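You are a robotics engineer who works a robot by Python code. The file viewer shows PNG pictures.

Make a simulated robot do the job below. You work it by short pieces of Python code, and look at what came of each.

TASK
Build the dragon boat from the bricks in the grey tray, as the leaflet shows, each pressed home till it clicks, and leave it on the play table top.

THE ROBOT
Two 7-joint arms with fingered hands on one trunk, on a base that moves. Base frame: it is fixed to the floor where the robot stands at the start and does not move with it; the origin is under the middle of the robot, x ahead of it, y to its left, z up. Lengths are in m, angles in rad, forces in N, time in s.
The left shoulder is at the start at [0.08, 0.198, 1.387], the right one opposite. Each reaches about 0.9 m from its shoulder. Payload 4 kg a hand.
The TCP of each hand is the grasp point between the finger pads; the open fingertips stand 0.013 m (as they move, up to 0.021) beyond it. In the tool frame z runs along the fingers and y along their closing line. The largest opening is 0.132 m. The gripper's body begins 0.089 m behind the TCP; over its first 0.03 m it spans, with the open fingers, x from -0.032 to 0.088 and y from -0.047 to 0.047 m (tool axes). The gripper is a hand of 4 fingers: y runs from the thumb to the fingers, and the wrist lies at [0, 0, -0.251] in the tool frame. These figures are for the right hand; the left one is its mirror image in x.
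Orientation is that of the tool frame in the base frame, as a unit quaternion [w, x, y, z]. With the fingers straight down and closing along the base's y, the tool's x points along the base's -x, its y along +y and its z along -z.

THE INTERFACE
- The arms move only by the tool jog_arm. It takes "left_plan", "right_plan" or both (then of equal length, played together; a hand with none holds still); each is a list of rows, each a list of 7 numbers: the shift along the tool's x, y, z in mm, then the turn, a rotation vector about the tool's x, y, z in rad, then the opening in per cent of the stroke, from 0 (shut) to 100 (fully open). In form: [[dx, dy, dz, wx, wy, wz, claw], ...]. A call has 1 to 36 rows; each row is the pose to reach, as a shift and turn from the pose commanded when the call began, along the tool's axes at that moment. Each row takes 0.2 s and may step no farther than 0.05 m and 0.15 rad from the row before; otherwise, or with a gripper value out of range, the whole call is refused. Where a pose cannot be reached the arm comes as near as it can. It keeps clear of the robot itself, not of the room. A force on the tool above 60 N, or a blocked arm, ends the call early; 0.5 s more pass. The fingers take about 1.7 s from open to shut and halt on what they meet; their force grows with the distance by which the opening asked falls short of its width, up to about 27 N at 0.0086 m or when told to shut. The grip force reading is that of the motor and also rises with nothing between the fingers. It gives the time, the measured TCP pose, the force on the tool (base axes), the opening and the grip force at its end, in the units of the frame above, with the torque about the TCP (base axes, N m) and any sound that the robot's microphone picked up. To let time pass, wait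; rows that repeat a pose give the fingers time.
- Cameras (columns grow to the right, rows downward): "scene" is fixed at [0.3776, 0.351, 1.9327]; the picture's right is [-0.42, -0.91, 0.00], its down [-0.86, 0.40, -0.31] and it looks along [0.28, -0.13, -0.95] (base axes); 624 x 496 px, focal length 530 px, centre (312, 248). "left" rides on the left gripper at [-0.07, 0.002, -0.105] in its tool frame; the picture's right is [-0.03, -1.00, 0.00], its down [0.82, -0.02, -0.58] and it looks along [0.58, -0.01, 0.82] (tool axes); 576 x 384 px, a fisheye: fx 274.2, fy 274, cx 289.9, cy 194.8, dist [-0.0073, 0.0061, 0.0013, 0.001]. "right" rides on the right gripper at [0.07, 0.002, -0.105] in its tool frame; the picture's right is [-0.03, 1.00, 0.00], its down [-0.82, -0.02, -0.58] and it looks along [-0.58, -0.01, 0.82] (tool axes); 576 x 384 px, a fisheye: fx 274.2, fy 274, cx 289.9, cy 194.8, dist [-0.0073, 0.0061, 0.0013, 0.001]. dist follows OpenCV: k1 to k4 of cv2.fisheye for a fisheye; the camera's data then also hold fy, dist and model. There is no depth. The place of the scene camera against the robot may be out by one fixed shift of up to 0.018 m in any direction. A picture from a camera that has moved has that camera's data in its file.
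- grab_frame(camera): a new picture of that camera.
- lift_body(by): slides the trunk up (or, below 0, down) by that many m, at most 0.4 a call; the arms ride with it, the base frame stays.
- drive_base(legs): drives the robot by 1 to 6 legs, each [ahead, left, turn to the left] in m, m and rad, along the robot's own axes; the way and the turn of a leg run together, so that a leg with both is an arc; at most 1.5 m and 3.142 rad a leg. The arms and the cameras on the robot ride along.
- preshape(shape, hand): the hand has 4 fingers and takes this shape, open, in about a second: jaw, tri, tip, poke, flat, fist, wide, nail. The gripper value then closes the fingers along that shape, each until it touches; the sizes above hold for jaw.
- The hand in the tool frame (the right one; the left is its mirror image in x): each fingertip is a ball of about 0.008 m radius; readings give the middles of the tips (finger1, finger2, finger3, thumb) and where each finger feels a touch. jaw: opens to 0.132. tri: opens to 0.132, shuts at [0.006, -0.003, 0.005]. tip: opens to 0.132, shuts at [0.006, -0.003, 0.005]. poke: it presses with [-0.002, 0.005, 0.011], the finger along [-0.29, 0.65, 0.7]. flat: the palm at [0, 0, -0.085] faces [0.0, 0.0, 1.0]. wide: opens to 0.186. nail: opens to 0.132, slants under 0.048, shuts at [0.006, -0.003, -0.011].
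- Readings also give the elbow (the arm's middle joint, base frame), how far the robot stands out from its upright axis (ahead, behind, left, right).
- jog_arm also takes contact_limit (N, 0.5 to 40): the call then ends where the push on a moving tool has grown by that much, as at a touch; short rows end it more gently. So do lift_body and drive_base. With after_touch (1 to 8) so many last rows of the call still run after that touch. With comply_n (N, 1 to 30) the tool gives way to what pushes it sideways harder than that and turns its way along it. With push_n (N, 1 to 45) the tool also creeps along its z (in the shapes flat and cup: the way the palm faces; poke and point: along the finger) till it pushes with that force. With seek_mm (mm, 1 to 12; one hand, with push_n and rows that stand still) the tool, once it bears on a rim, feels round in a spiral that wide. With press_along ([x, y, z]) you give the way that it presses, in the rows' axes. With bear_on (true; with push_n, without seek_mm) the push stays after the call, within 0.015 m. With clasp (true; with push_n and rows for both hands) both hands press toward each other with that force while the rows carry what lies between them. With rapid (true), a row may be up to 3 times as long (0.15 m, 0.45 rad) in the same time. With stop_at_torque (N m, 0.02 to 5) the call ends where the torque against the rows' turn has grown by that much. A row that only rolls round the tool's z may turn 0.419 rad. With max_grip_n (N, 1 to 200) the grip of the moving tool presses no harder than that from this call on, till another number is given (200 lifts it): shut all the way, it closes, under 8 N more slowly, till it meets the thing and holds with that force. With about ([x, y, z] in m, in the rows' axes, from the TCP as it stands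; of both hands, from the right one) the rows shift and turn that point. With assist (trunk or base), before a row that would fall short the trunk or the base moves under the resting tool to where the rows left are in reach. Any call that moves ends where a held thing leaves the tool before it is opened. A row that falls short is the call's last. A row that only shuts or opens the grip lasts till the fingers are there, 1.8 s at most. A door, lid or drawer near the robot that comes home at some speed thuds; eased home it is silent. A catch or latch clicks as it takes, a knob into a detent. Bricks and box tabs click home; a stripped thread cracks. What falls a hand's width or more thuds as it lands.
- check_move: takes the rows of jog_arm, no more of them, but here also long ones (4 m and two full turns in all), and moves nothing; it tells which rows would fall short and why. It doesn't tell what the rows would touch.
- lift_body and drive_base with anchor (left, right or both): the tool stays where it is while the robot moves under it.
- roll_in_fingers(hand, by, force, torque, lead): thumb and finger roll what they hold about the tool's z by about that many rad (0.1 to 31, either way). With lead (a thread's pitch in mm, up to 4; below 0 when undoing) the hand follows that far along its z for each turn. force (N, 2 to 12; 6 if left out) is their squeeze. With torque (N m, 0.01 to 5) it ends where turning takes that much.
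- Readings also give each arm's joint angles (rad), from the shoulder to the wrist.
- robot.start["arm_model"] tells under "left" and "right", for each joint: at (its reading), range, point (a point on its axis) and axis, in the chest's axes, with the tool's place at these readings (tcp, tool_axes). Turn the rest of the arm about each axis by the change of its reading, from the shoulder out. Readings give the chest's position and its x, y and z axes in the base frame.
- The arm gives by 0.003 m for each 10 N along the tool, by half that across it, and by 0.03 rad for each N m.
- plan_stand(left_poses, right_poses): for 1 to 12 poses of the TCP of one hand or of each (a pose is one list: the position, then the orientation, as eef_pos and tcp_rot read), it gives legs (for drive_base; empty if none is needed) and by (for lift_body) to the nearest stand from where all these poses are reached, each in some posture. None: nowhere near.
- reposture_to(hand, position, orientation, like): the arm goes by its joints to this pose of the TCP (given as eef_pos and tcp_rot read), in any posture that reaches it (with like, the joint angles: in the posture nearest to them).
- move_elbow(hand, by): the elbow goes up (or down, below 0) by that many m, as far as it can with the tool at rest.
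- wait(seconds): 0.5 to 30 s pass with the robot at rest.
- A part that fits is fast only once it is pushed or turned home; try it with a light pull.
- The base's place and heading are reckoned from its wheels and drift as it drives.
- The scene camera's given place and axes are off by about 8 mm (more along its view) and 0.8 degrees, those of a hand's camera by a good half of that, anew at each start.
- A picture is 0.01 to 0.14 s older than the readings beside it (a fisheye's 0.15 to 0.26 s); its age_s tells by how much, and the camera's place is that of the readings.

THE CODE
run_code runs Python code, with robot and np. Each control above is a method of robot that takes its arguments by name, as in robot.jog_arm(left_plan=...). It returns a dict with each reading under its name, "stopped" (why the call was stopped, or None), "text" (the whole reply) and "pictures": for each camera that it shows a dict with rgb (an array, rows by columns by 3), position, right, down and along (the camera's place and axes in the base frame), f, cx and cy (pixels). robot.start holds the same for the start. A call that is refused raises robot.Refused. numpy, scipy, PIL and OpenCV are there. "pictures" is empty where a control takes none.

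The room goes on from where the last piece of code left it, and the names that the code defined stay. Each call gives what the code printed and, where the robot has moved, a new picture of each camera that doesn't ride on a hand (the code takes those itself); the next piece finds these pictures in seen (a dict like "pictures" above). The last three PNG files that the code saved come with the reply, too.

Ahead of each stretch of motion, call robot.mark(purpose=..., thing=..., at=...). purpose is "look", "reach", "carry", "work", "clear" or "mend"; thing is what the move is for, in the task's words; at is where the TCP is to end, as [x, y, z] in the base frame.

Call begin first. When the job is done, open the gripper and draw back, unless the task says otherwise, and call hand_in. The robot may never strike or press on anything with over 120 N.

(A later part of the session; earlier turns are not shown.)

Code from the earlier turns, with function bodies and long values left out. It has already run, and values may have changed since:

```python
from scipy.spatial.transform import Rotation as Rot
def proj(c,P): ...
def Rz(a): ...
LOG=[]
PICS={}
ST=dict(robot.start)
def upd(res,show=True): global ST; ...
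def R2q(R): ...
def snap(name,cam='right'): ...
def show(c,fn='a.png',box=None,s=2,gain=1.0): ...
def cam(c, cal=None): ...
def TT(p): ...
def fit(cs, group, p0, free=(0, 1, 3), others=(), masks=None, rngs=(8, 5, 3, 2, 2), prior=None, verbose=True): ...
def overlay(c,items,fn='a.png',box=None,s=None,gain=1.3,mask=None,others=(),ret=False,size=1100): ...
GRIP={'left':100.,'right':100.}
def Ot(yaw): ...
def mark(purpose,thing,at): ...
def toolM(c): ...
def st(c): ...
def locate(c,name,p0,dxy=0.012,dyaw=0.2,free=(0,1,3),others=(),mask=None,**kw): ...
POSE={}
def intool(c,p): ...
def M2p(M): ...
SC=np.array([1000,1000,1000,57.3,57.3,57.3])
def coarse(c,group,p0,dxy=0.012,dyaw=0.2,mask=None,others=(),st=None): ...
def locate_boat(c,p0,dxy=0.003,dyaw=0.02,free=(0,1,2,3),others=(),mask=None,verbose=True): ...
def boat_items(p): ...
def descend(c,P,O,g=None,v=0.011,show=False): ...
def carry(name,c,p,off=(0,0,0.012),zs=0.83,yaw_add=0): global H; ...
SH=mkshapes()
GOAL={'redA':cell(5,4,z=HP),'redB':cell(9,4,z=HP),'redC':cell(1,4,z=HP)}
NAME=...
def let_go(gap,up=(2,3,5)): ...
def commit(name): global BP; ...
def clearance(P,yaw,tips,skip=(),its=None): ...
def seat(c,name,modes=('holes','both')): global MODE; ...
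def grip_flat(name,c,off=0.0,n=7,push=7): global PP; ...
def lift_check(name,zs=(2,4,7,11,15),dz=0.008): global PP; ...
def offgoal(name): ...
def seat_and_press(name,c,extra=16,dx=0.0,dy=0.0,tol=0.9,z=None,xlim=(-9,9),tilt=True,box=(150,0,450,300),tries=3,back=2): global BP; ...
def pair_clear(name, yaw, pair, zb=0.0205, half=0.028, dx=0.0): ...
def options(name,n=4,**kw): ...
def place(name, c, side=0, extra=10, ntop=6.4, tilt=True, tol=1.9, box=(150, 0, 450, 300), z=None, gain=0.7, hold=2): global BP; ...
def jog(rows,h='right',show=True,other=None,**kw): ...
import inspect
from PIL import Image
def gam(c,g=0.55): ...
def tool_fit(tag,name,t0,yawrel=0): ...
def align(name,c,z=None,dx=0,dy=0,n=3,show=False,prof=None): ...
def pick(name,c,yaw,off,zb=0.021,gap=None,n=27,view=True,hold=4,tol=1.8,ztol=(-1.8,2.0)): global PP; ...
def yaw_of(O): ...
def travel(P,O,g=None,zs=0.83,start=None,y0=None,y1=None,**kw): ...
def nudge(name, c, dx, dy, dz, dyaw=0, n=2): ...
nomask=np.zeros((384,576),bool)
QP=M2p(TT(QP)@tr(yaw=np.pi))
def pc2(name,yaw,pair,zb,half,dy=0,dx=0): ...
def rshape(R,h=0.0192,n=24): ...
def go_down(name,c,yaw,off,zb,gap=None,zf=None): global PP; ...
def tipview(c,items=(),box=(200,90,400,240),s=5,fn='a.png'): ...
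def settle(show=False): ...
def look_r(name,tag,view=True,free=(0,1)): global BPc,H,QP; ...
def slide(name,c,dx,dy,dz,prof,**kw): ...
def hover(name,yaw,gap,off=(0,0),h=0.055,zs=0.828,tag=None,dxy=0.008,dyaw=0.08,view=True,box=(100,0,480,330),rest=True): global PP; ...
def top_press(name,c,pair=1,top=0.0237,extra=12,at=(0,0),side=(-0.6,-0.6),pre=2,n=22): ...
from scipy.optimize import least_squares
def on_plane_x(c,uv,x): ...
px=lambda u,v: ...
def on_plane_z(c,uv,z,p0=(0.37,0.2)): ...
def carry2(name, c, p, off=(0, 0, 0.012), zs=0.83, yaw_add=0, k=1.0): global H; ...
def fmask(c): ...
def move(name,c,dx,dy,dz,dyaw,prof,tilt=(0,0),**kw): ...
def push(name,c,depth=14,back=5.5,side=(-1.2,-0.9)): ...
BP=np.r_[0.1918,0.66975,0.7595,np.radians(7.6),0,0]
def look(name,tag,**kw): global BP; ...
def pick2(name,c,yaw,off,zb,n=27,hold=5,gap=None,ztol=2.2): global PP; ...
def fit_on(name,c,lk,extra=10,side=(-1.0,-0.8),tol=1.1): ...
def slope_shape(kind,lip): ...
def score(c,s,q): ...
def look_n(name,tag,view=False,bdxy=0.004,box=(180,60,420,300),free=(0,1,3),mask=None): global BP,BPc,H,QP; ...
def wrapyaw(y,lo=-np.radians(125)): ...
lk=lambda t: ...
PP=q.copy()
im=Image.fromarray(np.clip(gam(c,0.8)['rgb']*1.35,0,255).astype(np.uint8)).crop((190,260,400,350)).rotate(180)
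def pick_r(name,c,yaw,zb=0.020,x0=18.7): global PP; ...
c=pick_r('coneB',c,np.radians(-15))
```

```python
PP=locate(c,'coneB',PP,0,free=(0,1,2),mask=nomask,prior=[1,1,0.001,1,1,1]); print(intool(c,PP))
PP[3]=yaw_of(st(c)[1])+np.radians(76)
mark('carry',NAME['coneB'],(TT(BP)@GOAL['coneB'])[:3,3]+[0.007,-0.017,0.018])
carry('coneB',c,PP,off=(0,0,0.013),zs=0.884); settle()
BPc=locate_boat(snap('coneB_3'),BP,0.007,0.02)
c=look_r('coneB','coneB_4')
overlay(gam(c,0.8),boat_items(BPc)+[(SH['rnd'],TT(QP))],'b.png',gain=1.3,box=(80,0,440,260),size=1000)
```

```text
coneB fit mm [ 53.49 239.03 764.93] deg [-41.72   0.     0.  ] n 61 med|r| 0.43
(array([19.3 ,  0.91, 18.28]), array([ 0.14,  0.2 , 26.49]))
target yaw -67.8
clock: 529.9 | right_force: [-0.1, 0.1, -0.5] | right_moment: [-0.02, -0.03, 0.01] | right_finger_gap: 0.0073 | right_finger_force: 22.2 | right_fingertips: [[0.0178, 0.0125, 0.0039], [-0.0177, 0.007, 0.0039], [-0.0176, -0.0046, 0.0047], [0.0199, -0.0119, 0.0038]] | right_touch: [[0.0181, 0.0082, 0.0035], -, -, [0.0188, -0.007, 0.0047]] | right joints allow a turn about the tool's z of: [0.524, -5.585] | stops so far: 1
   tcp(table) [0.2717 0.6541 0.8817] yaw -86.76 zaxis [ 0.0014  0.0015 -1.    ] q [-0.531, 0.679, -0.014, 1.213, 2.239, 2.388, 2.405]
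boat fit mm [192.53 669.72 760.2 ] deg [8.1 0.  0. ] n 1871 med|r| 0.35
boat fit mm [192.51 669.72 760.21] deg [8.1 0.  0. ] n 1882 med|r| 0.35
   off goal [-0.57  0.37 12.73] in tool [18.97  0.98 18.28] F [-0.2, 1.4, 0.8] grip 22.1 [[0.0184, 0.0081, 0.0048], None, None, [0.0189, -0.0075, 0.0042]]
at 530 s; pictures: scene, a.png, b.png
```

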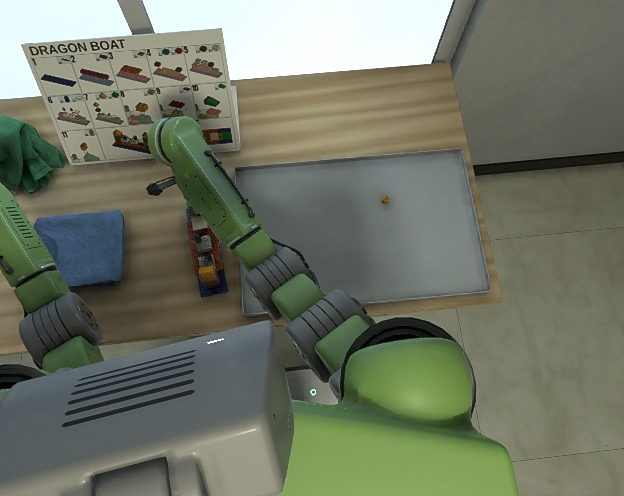

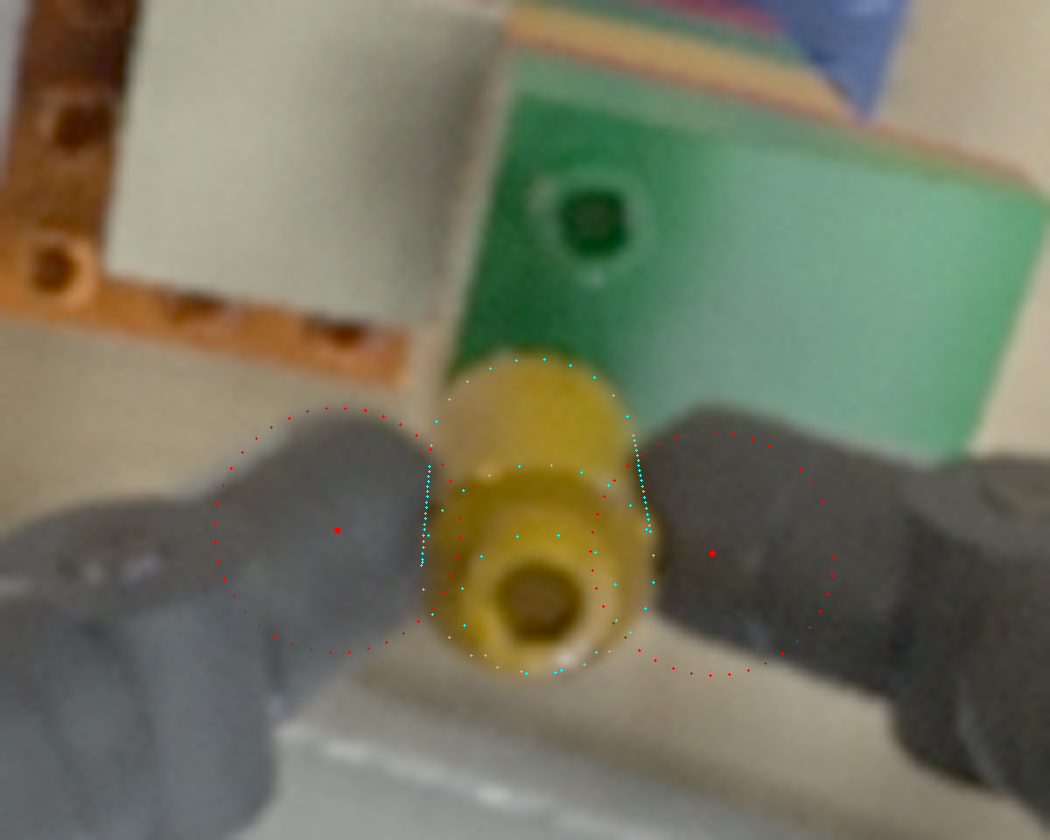

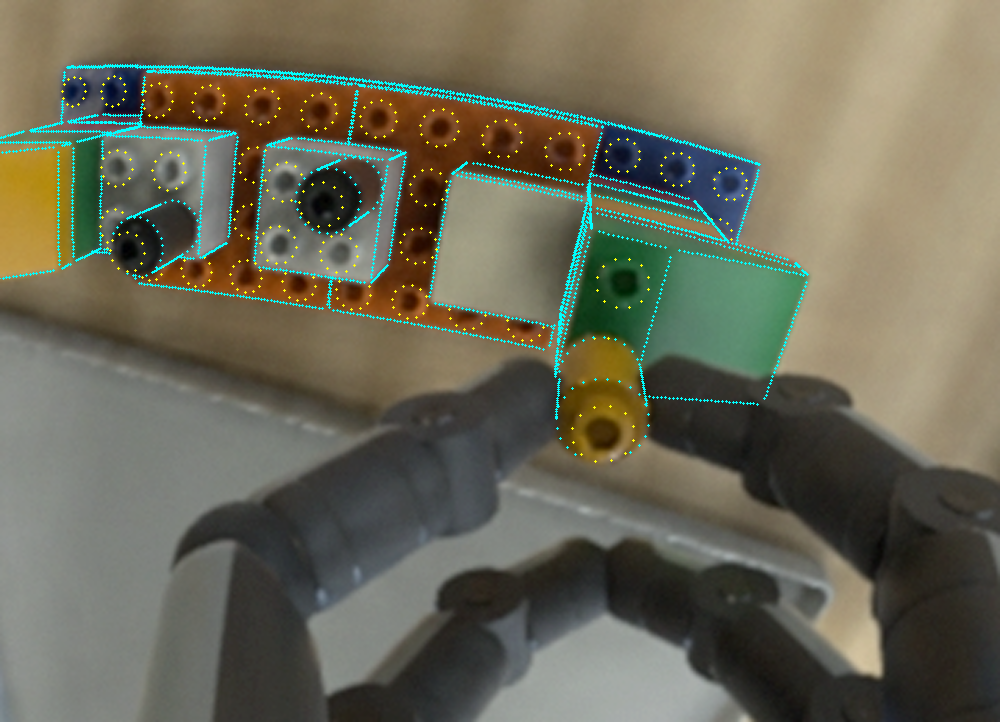

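```python
c,clk=fit_on('coneB',c,lambda t:look_r('coneB',t,view=False),extra=8.5,side=(-0.6,-0.6))
c=look_r('coneB','coneB_p',free=(0,1,2))
```

```text
boat fit mm [192.81 669.59 759.51] deg [8.19 0.   0.  ] n 1833 med|r| 0.33
   off goal [-0.7  -0.04  5.73] in tool [18.99  1.04 18.28] F [0.6, -1.2, 0.0] grip 21.7 [[0.0171, 0.0082, 0.0041], None, None, [0.0183, -0.0065, 0.0035]]
   F [-0.14, -0.02, -0.11]
boat fit mm [192.55 670.41 759.81] deg [7.96 0.   0.  ] n 1850 med|r| 0.35
   off goal [0.62 0.42 3.25] in tool [19.02  1.04 18.28] F [-0.8, -0.4, 0.1] grip 22.1 [[0.0182, 0.0084, 0.0039], None, None, [0.0191, -0.0072, 0.0042]]
   F [-0.03, 0.11, -0.47]
clock: 534.5 | right_force: [-0.8, 1.6, 1.2] | right_moment: [-0.01, -0.01, -0.02] | right_finger_gap: 0.0073 | right_finger_force: 22.3 | right_fingertips: [[0.0178, 0.0125, 0.0039], [-0.0177, 0.007, 0.0039], [-0.0176, -0.0046, 0.0047], [0.0199, -0.0119, 0.0038]] | right_touch: [[0.0177, 0.0086, 0.0035], -, -, [0.0194, -0.0065, 0.004]] | right joints allow a turn about the tool's z of: [0.524, -5.585] | heard: click | stops so far: 1
   tcp(table) [0.2723 0.653  0.867 ] yaw -86.76 zaxis [ 0.0027  0.0029 -1.    ] q [-0.527, 0.684, -0.037, 1.189, 2.293, 2.313, 2.456]
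CLICK
boat fit mm [192.2  669.85 760.24] deg [8.05 0.   0.  ] n 1842 med|r| 0.35
   off goal [ 0.46  0.22 -0.75] in tool [19.12  1.08 17.56] F [0.7, -0.5, 1.1] grip 21.8 [[0.0179, 0.0077, 0.0049], None, None, [0.019, -0.007, 0.0039]]
at 535 s; pictures: scene, a.png
```

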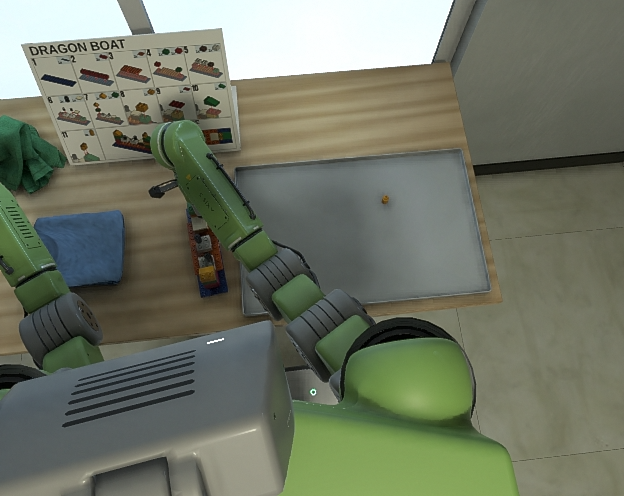

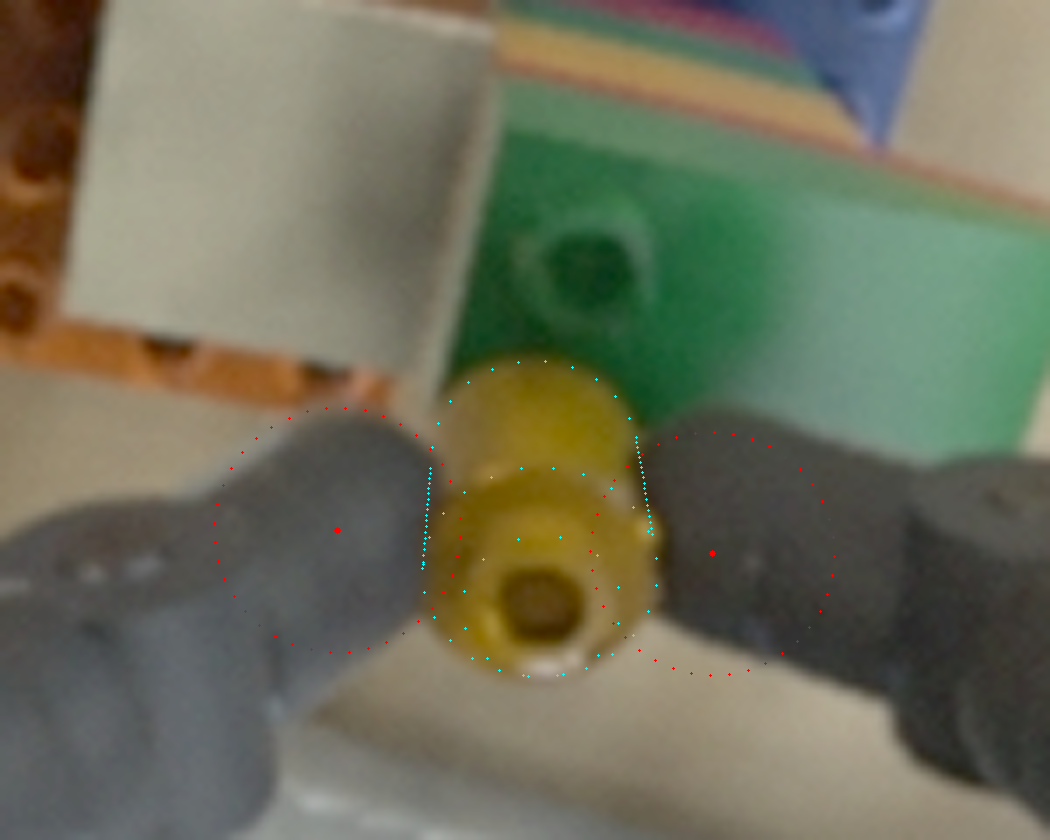

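```python
LAST='coneB'; commit('coneB')
let_go(0.027,up=(0.5,1.5,5))
c=hover('coneA',np.radians(15),0.026,off=(0.018,0),zs=0.908,h=0.048,box=(160,20,440,260))
c=pick_r('coneA',c,np.radians(15),zb=0.0205)
```

```text
coneA fit mm [275.71 233.82 763.49] deg [-82.79   0.     0.  ] n 65 med|r| 0.24
coneA fit mm [275.43 233.76 764.35] deg [-82.79   0.     0.  ] n 65 med|r| 0.23
(array([19.73, -2.66, 48.4 ]), array([-0.02,  0.07, 98.1 ])) gap 0.0276 q [0.279, 0.365, 0.295, 1.084, 2.386, 2.164, 0.297]
coneA fit mm [275.65 233.79 763.67] deg [-82.79   0.     0.  ] n 65 med|r| 0.23
coneA fit mm [275.79 234.24 763.67] deg [-82.79   0.     0.  ] n 62 med|r| 0.46
coneA fit mm [274.94 234.01 765.83] deg [-82.79   0.     0.  ] n 62 med|r| 0.35
open [18.18  1.66 18.62] [-0.01, -0.09, -0.09]
clock: 545.7 | right_force: [0.2, -0.5, 0.0] | right_mean force: [0.08, 0.08, -0.14] | right_moment: [0.0, 0.01, 0.0] | right_finger_gap: 0.0076 | right_finger_force: 9.9 | right_fingertips: [[0.0183, 0.0108, 0.0039], [-0.0178, 0.0066, 0.005], [-0.0175, -0.0053, 0.0044], [0.0197, -0.014, 0.005]] | right_touch: [[0.0186, 0.0058, 0.0048], -, -, [0.0175, -0.0098, 0.0057]] | stops so far: 1
   tcp(table) [0.2922 0.2369 0.7837] yaw -4.36 zaxis [-0.002   0.0001 -1.    ] q [0.29, 0.4, 0.22, 1.025, 2.468, 2.018, 0.379]
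coneA fit mm [275.74 231.73 765.83] deg [-82.79   0.     0.  ] n 58 med|r| 0.33
held (array([17.66, -0.75, 18.21]), array([-0.17, -0.13, 97.59]))
at 546 s; pictures: scene, a.png
```

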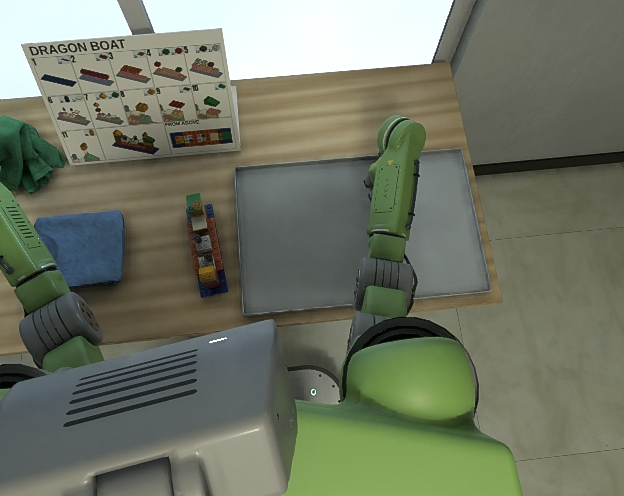

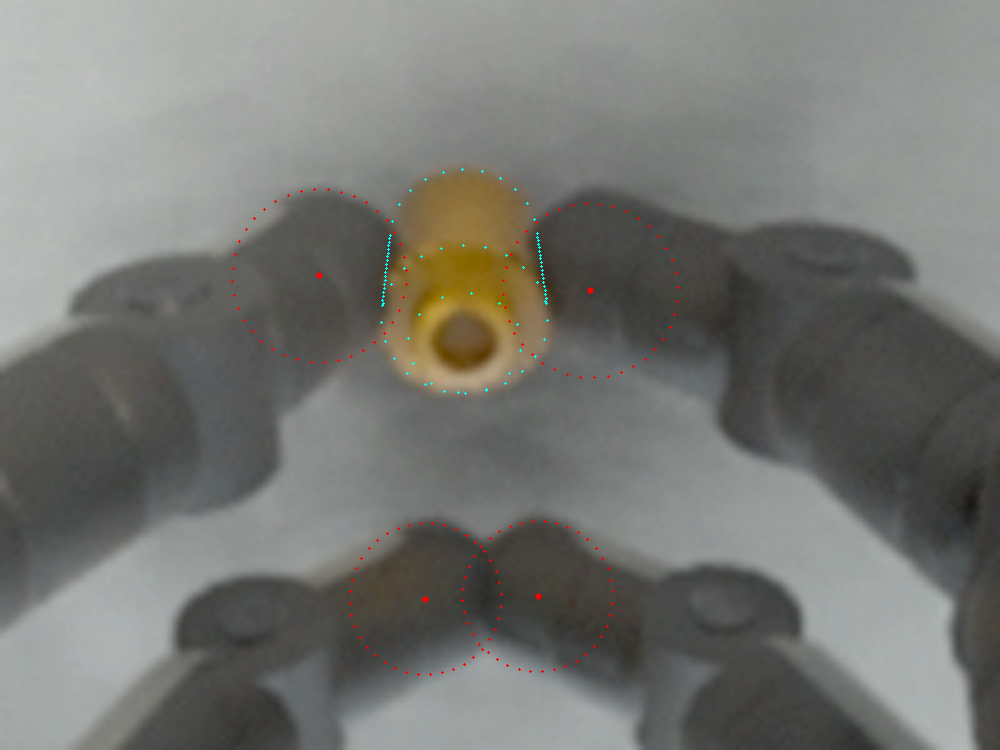

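```python
PP[3]=yaw_of(st(c)[1])-np.radians(90)
mark('carry',NAME['coneA'],(TT(BP)@GOAL['coneA'])[:3,3]+[-0.002,0.018,0.018])
carry('coneA',c,PP,off=(0,0.004,0.027),zs=0.902); settle()
BPc=locate_boat(snap('coneA_3'),BP,0.007,0.02)
c=look_r('coneA','coneA_4')
overlay(gam(c,0.8),boat_items(BPc)+[(SH['rnd'],TT(QP))],'b.png',gain=1.3,box=(160,0,520,260),size=1000)
```

```text
target yaw 98.1
clock: 550.8 | right_force: [-0.8, -0.2, -0.6] | right_moment: [0.0, 0.02, 0.0] | right_finger_gap: 0.0071 | right_finger_force: 9.2 | right_fingertips: [[0.0183, 0.0122, 0.0043], [-0.018, 0.0052, 0.005], [-0.0175, -0.0053, 0.0044], [0.018, -0.0142, 0.005]] | right_touch: [[0.0173, 0.0055, 0.0045], -, -, [0.017, -0.0084, 0.005]] | right joints allow a turn about the tool's z of: [3.316, -2.793] | stops so far: 1
   tcp(table) [0.2575 0.7087 0.895 ] yaw 79.13 zaxis [-0.001   0.0044 -1.    ] q [-0.625, 0.599, 0.367, 0.831, 2.339, 2.248, -0.298]
boat fit mm [196.49 668.94 760.3 ] deg [8.11 0.   0.  ] n 1886 med|r| 0.4
boat fit mm [196.48 668.94 760.34] deg [8.12 0.   0.  ] n 1888 med|r| 0.4
   off goal [-3.51  8.08 26.66] in tool [16.26 -0.53 18.22] F [0.0, 0.3, -0.6] grip 9.5 [[0.0167, 0.0063, 0.0054], None, None, [0.0168, -0.0088, 0.0051]]
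at 551 s; pictures: scene, a.png, b.png
```

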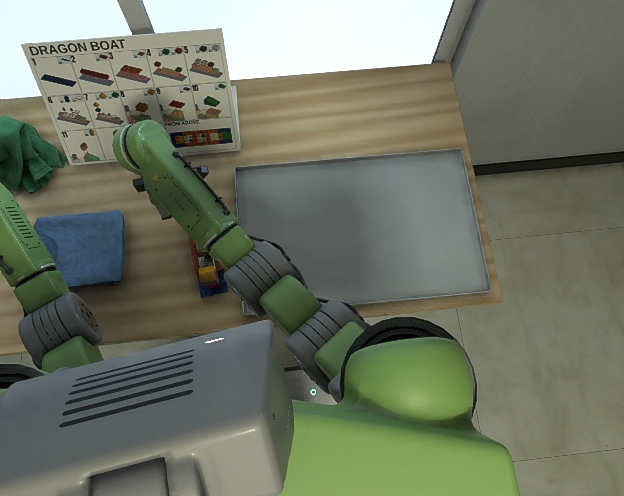

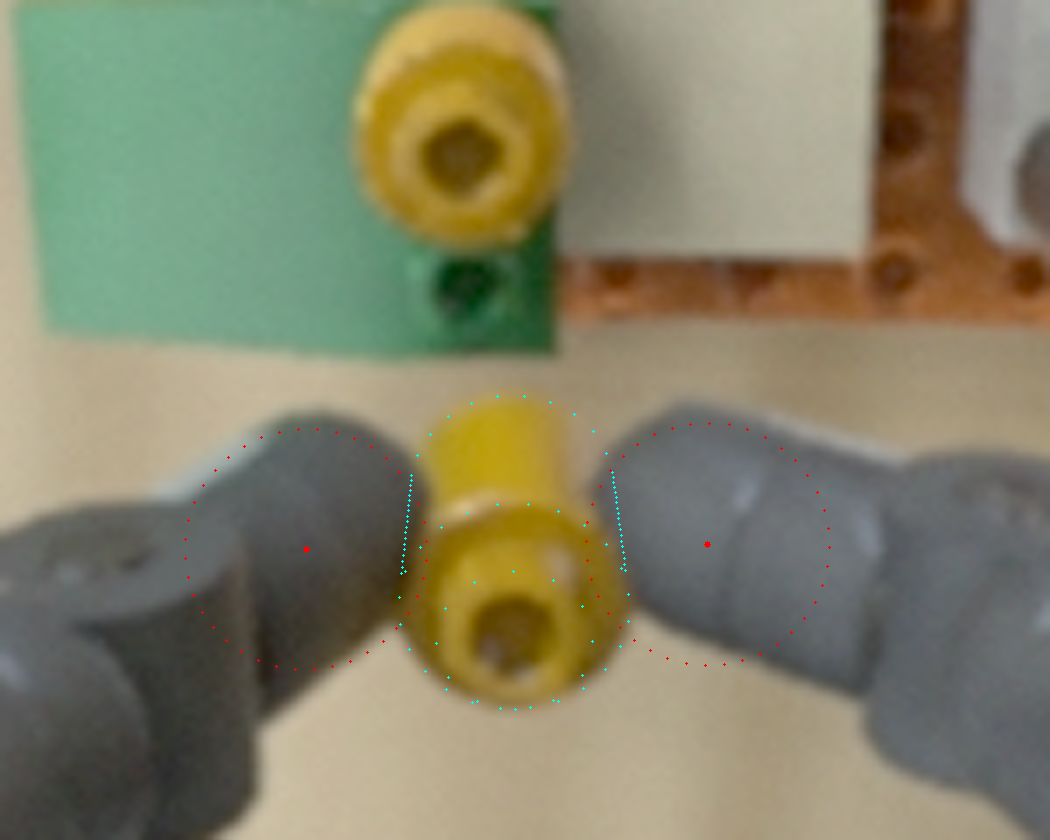

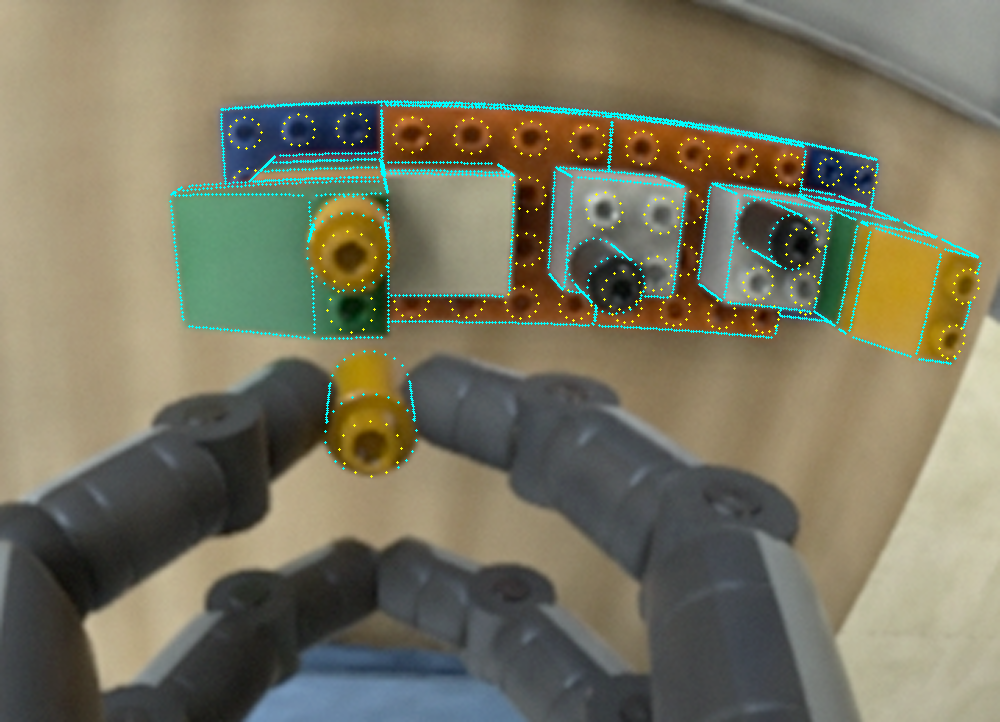

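```python
lk=lambda t:look_r('coneA',t,view=False)
H=np.linalg.inv(toolM(c))@TT(QP)
o=offgoal('coneA'); move('coneA',c,-0.95*o[0],(1.5-o[1])*0.9,6.0-o[2],0,[(0.35,0.15),(0.6,0.45),(0.85,0.8),(1,1)]); settle(); c=lk('coneA_5')
c,clk=fit_on('coneA',c,lk,extra=9,side=(-0.6,-0.6))
c=look_r('coneA','coneA_p',free=(0,1,2))
```

```text
boat fit mm [196.17 667.88 759.45] deg [8.07 0.   0.  ] n 1767 med|r| 0.38
   off goal [-0.29  1.05  5.19] in tool [16.57 -0.57 18.22] F [0.4, 0.1, -1.7] grip 10.1 [[0.0168, 0.0058, 0.0048], None, None, [0.0166, -0.0096, 0.0052]]
boat fit mm [195.99 668.14 758.82] deg [8.17 0.   0.  ] n 1730 med|r| 0.38
   off goal [-0.01  0.97  4.01] in tool [15.94 -0.13 18.22] F [0.5, 0.5, 1.5] grip 13.8 [[0.0165, 0.0068, 0.0051], None, None, [0.0164, -0.0079, 0.0039]]
   F [-0.23, -0.13, 1.99]
clock: 556.4 | right_force: [-0.8, 0.7, 1.9] | right_moment: [-0.02, 0.02, -0.02] | right_finger_gap: 0.0001 | right_finger_force: 22.0 | right_fingertips: [[0.0187, 0.0031, 0.0036], [-0.0176, 0.0051, 0.0056], [-0.0181, -0.0049, 0.0045], [0.0185, -0.0054, 0.0055]] | right joints allow a turn about the tool's z of: [3.142, -2.793] | heard: thud | stops so far: 1 | stopped in row 6 (right hand): the held thing left the tool; the commanded pose is now the measured one
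   tcp(table) [0.2619 0.703  0.8665] yaw 79.13 zaxis [-0.0025  0.0031 -1.    ] q [-0.611, 0.628, 0.286, 0.805, 2.41, 2.129, -0.239]
STOPPED: stopped in row 6 (right hand): the held thing left the tool; the commanded pose is now the measured one
left_eef_pos: [0.9582, 0.8109, 0.9305]
no click heard
boat fit mm [198.94 669.18 760.74] deg [6.69 0.   0.  ] n 1739 med|r| 0.36
   off goal [ 0.37  3.12 -2.06] in tool [16.48 -1.15 18.58] F [0.4, -1.3, 0.6] grip 21.8 [[0.0165, 0.0068, 0.0051], None, None, [0.0164, -0.0079, 0.0039]]
at 557 s; pictures: scene, a.png
```

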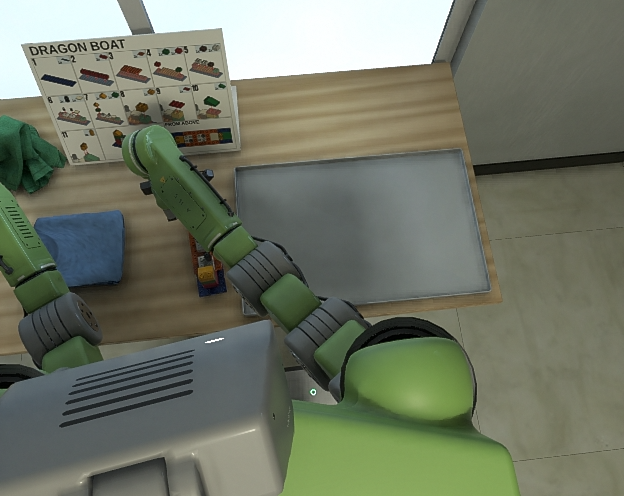

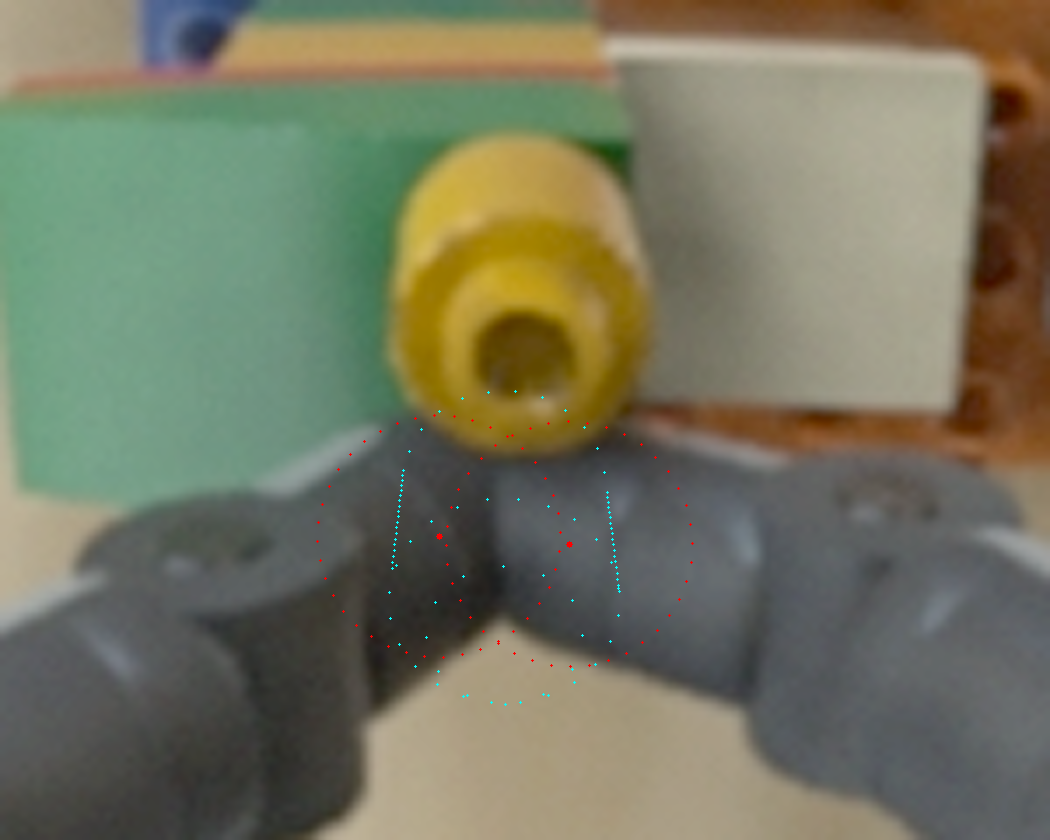

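```python
res=robot.wait(seconds=1.5); LOG.append(res['text']); upd(res,True); print('heard' in res['text'])
c=snap('lost_r'); show(gam(c,0.8),'a.png',s=2,gain=1.2)
cl=snap('lost_l','left'); show(gam(cl,0.8),'b.png',s=2,gain=1.2)
cs=snap('lost_s','scene'); show(cs,'c.png',box=(0,80,320,380),s=3.5,gain=1.3)
```

```text
clock: 558.4 | right_force: [0.4, 0.4, -0.2] | right_mean force: [-0.03, -0.03, 0.14] | right_moment: [0.02, -0.04, 0.02] | right_finger_gap: 0.0001 | right_finger_force: 21.4 | right_fingertips: [[0.0187, 0.0031, 0.0036], [-0.0176, 0.0051, 0.0056], [-0.0181, -0.0049, 0.0045], [0.0185, -0.0054, 0.0055]] | stops so far: 1
   tcp(table) [0.2621 0.7032 0.8665] yaw 79.13 zaxis [-0.0025  0.0031 -1.    ] q [-0.611, 0.627, 0.288, 0.806, 2.41, 2.129, -0.239]
False
at 558 s; pictures: scene, a.png, b.png, c.png
```

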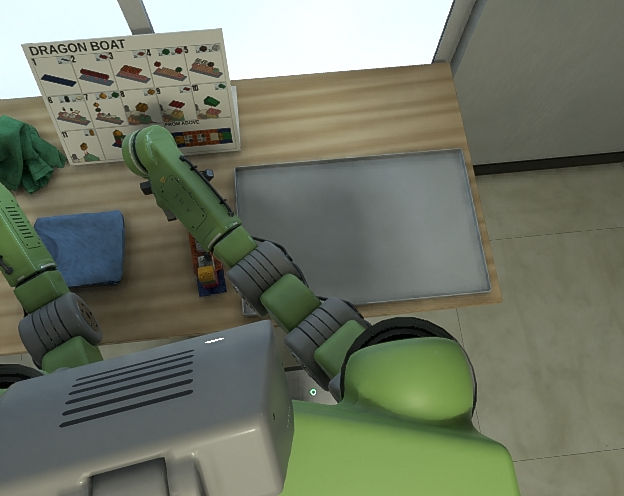

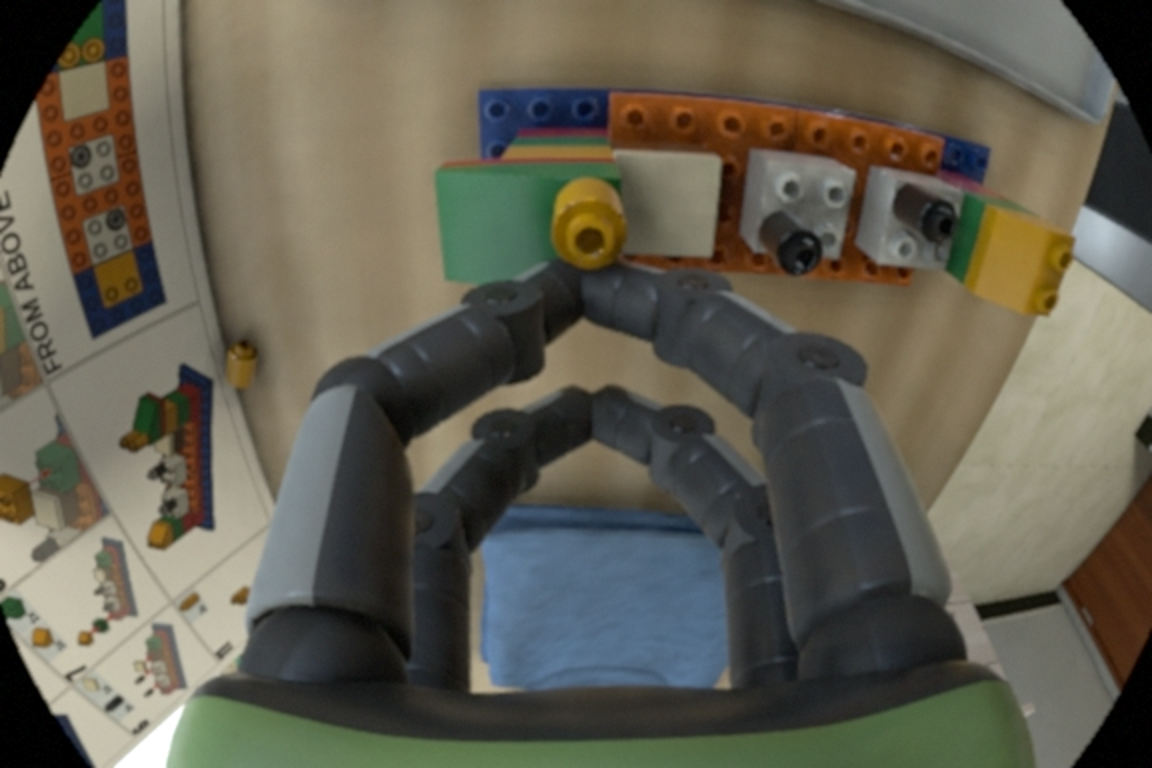

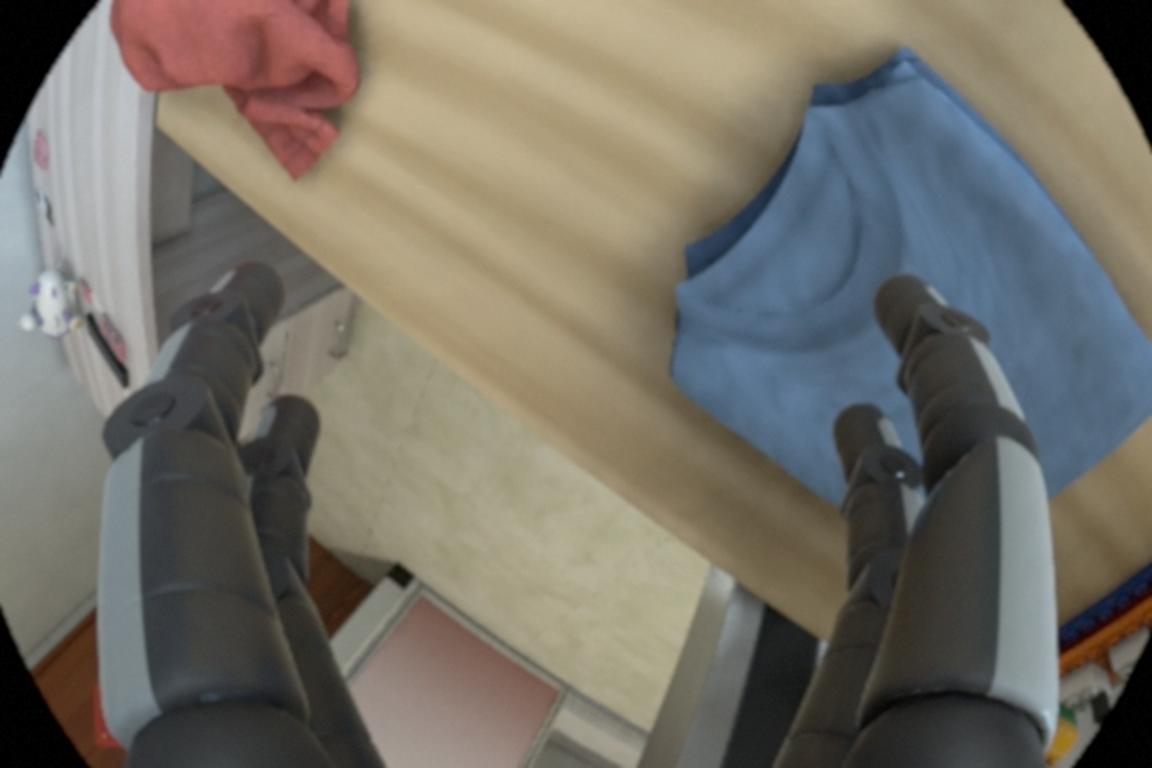

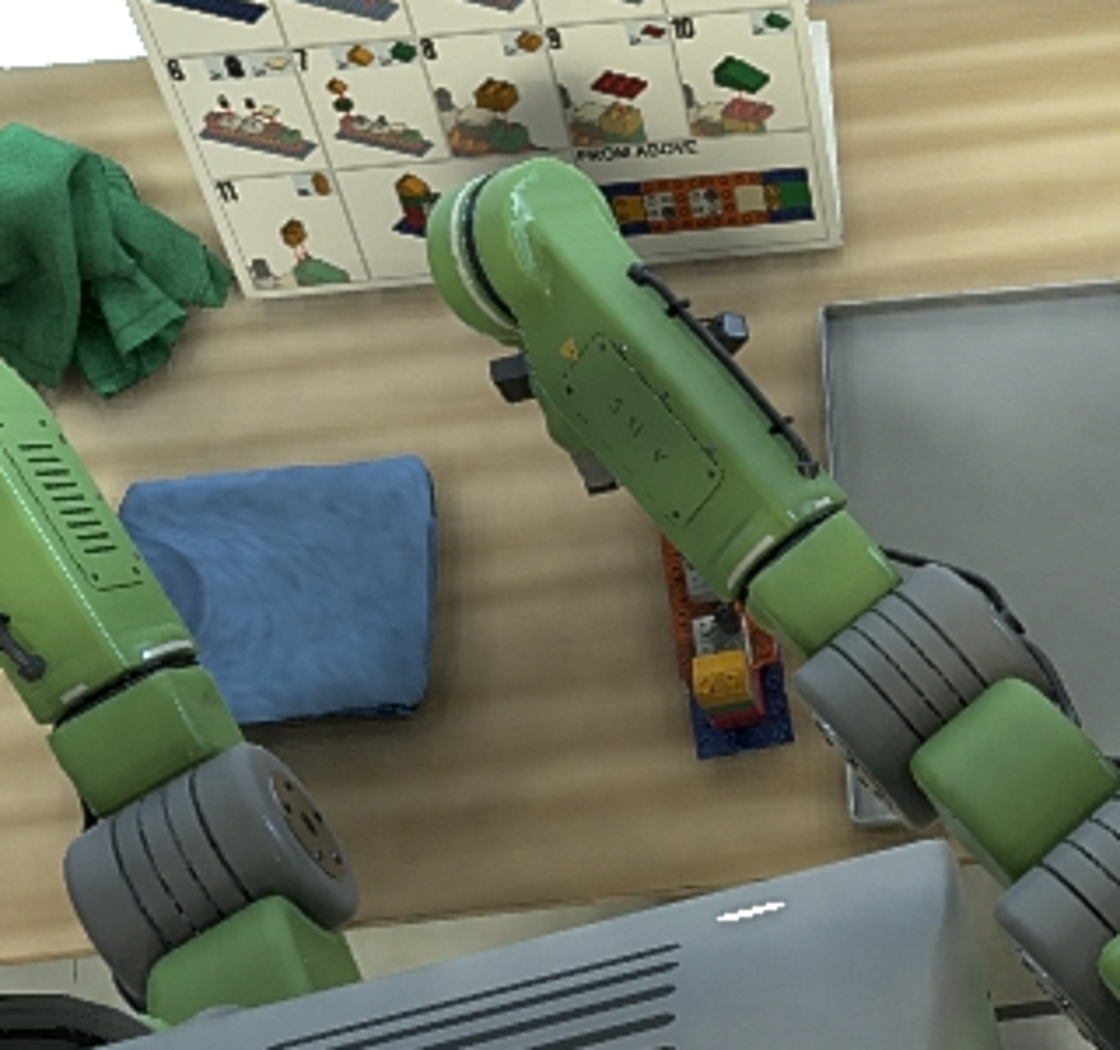

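```python
cs_=[snap('lost_r') for i in range(4)]; c=dict(cs_[-1]); c['rgb']=np.mean([x['rgb'].astype(float) for x in cs_],0).astype(np.uint8); PICS['lost_r']=c
show(gam(c,0.7),'a.png',box=(90,150,150,215),s=15,gain=1.3)
ZT=0.7605
print(on_plane_z(c,np.array([120.,183.]),ZT+0.0074,(0.42,0.75)))
for uv in[(91,30),(95,90),(103,140),(112,180),(122,215),(136,248)]: print(uv,on_plane_z(c,np.array(uv,float),ZT,(0.42,0.75)).round(4))
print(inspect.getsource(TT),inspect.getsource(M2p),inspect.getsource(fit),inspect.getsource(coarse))
show(gam(c,0.7),'b.png',box=(0,0,200,384),s=3,gain=1.3)
```

```text
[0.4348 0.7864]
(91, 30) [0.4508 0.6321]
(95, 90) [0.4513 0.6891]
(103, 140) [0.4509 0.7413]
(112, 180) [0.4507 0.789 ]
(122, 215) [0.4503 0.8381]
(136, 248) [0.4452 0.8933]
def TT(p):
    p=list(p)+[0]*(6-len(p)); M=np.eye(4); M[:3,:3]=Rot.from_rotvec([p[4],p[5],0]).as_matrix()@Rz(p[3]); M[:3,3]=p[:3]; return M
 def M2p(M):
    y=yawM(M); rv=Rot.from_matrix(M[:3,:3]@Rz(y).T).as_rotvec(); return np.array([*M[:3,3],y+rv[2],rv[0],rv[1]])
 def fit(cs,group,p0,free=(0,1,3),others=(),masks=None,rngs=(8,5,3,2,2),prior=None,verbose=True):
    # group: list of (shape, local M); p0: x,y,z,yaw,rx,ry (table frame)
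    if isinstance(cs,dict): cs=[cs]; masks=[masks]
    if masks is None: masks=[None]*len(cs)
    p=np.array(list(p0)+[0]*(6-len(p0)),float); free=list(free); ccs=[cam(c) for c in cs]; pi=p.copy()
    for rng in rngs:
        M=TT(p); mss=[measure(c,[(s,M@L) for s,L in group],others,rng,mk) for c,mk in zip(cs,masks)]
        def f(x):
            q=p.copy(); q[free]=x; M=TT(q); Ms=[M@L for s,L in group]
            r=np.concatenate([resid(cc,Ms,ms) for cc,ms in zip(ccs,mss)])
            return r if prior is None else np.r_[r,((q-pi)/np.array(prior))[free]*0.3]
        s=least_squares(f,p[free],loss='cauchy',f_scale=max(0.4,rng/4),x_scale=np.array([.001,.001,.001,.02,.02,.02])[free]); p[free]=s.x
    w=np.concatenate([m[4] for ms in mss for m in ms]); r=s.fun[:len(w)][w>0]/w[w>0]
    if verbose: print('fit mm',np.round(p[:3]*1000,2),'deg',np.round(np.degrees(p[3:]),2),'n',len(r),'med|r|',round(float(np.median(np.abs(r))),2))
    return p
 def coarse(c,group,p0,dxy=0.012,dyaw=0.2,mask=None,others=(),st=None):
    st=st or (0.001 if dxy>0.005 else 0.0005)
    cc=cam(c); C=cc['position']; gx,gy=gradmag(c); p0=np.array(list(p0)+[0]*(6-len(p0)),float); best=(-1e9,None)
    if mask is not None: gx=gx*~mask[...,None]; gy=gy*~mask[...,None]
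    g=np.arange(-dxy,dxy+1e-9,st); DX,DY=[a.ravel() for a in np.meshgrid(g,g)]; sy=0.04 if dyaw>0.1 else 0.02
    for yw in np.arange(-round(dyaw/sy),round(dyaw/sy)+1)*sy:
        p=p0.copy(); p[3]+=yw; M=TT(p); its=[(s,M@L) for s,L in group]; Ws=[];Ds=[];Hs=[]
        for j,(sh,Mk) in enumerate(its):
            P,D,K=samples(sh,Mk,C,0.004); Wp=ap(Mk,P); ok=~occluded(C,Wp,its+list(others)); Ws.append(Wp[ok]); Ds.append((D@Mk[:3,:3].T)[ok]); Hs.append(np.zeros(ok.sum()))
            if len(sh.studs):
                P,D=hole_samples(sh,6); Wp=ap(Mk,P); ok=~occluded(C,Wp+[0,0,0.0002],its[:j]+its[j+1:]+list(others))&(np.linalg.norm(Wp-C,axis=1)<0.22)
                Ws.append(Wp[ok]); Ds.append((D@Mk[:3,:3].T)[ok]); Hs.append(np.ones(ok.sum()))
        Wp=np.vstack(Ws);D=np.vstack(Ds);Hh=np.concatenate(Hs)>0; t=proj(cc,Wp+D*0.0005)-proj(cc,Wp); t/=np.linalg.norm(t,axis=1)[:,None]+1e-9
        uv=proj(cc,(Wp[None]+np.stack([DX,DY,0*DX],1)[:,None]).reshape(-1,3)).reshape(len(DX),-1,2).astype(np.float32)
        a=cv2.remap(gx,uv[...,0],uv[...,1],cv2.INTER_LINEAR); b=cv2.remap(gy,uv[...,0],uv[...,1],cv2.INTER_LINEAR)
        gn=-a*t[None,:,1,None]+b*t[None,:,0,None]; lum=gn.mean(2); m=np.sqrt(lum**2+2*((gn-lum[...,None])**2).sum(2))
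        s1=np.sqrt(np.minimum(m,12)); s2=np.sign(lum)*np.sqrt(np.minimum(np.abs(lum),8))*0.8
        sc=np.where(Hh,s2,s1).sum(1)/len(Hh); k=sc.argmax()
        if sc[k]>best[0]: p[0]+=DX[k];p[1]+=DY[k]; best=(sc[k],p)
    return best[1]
at 558 s; pictures: a.png, b.png
```

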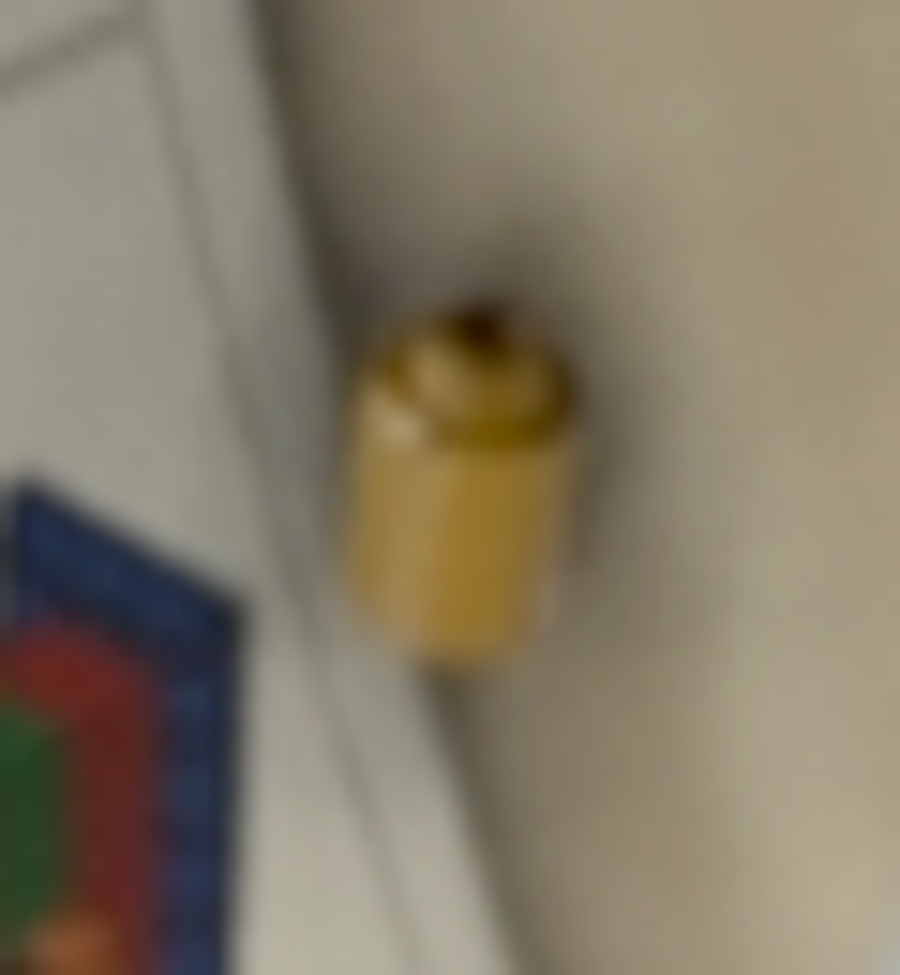

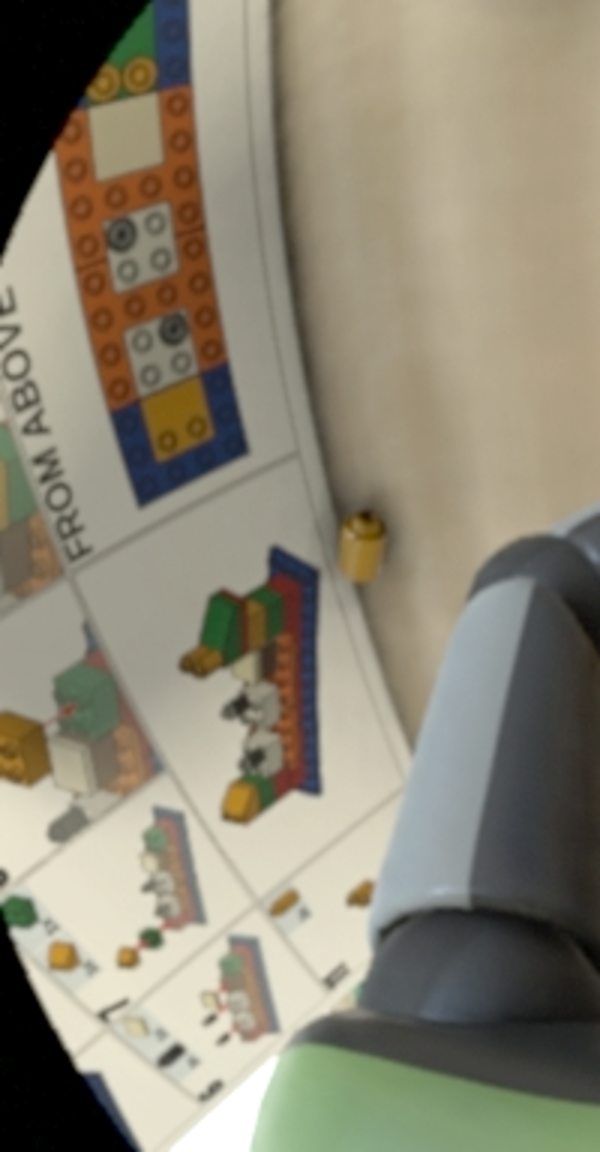

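```python
LY=np.eye(4); LY[:3,:3]=Rot.from_rotvec([0,np.pi/2,0]).as_matrix(); LY[:3,3]=[-0.0096,0,0.0075]   # lying: stud toward local +x, origin under the middle
best=None
for yw in np.radians([-135,-125,-115,-105,-95]):
    q=coarse(c,[(SH['rnd'],LY)],np.r_[0.436,0.786,ZT,yw,0,0],0.008,0.04,mask=nomask); q=fit(c,[(SH['rnd'],LY)],q,free=(0,1,3),rngs=(3,2,2),masks=nomask)
PL=q; overlay(gam(c,0.7),[(SH['rnd'],TT(q)@LY)],'a.png',box=(90,150,150,215),gain=1.3)
# leaflet plane from scene + hand camera: corner of the FROM ABOVE picture (stern, port side) and others
def tri(obs,p0):
    f=lambda p:np.concatenate([proj(cam(cc),p[None])[0]-np.array(uv) for cc,uv in obs]); s=least_squares(f,p0,x_scale=1e-3); return s.x.round(4),s.fun.round(1)
show(PICS['sc2'],'b.png',box=(10,20,250,170),s=5,gain=1.2)
```

```text
fit mm [434.21 784.59 760.5 ] deg [-112.91    0.      0.  ] n 52 med|r| 0.34
fit mm [434.17 784.54 760.5 ] deg [-112.33    0.      0.  ] n 50 med|r| 0.34
fit mm [434.18 784.54 760.5 ] deg [-112.47    0.      0.  ] n 51 med|r| 0.33
fit mm [434.23 784.57 760.5 ] deg [-112.09    0.      0.  ] n 50 med|r| 0.33
fit mm [434.92 784.24 760.5 ] deg [-101.44    0.      0.  ] n 47 med|r| 0.64
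at 558 s; pictures: a.png, b.png
```

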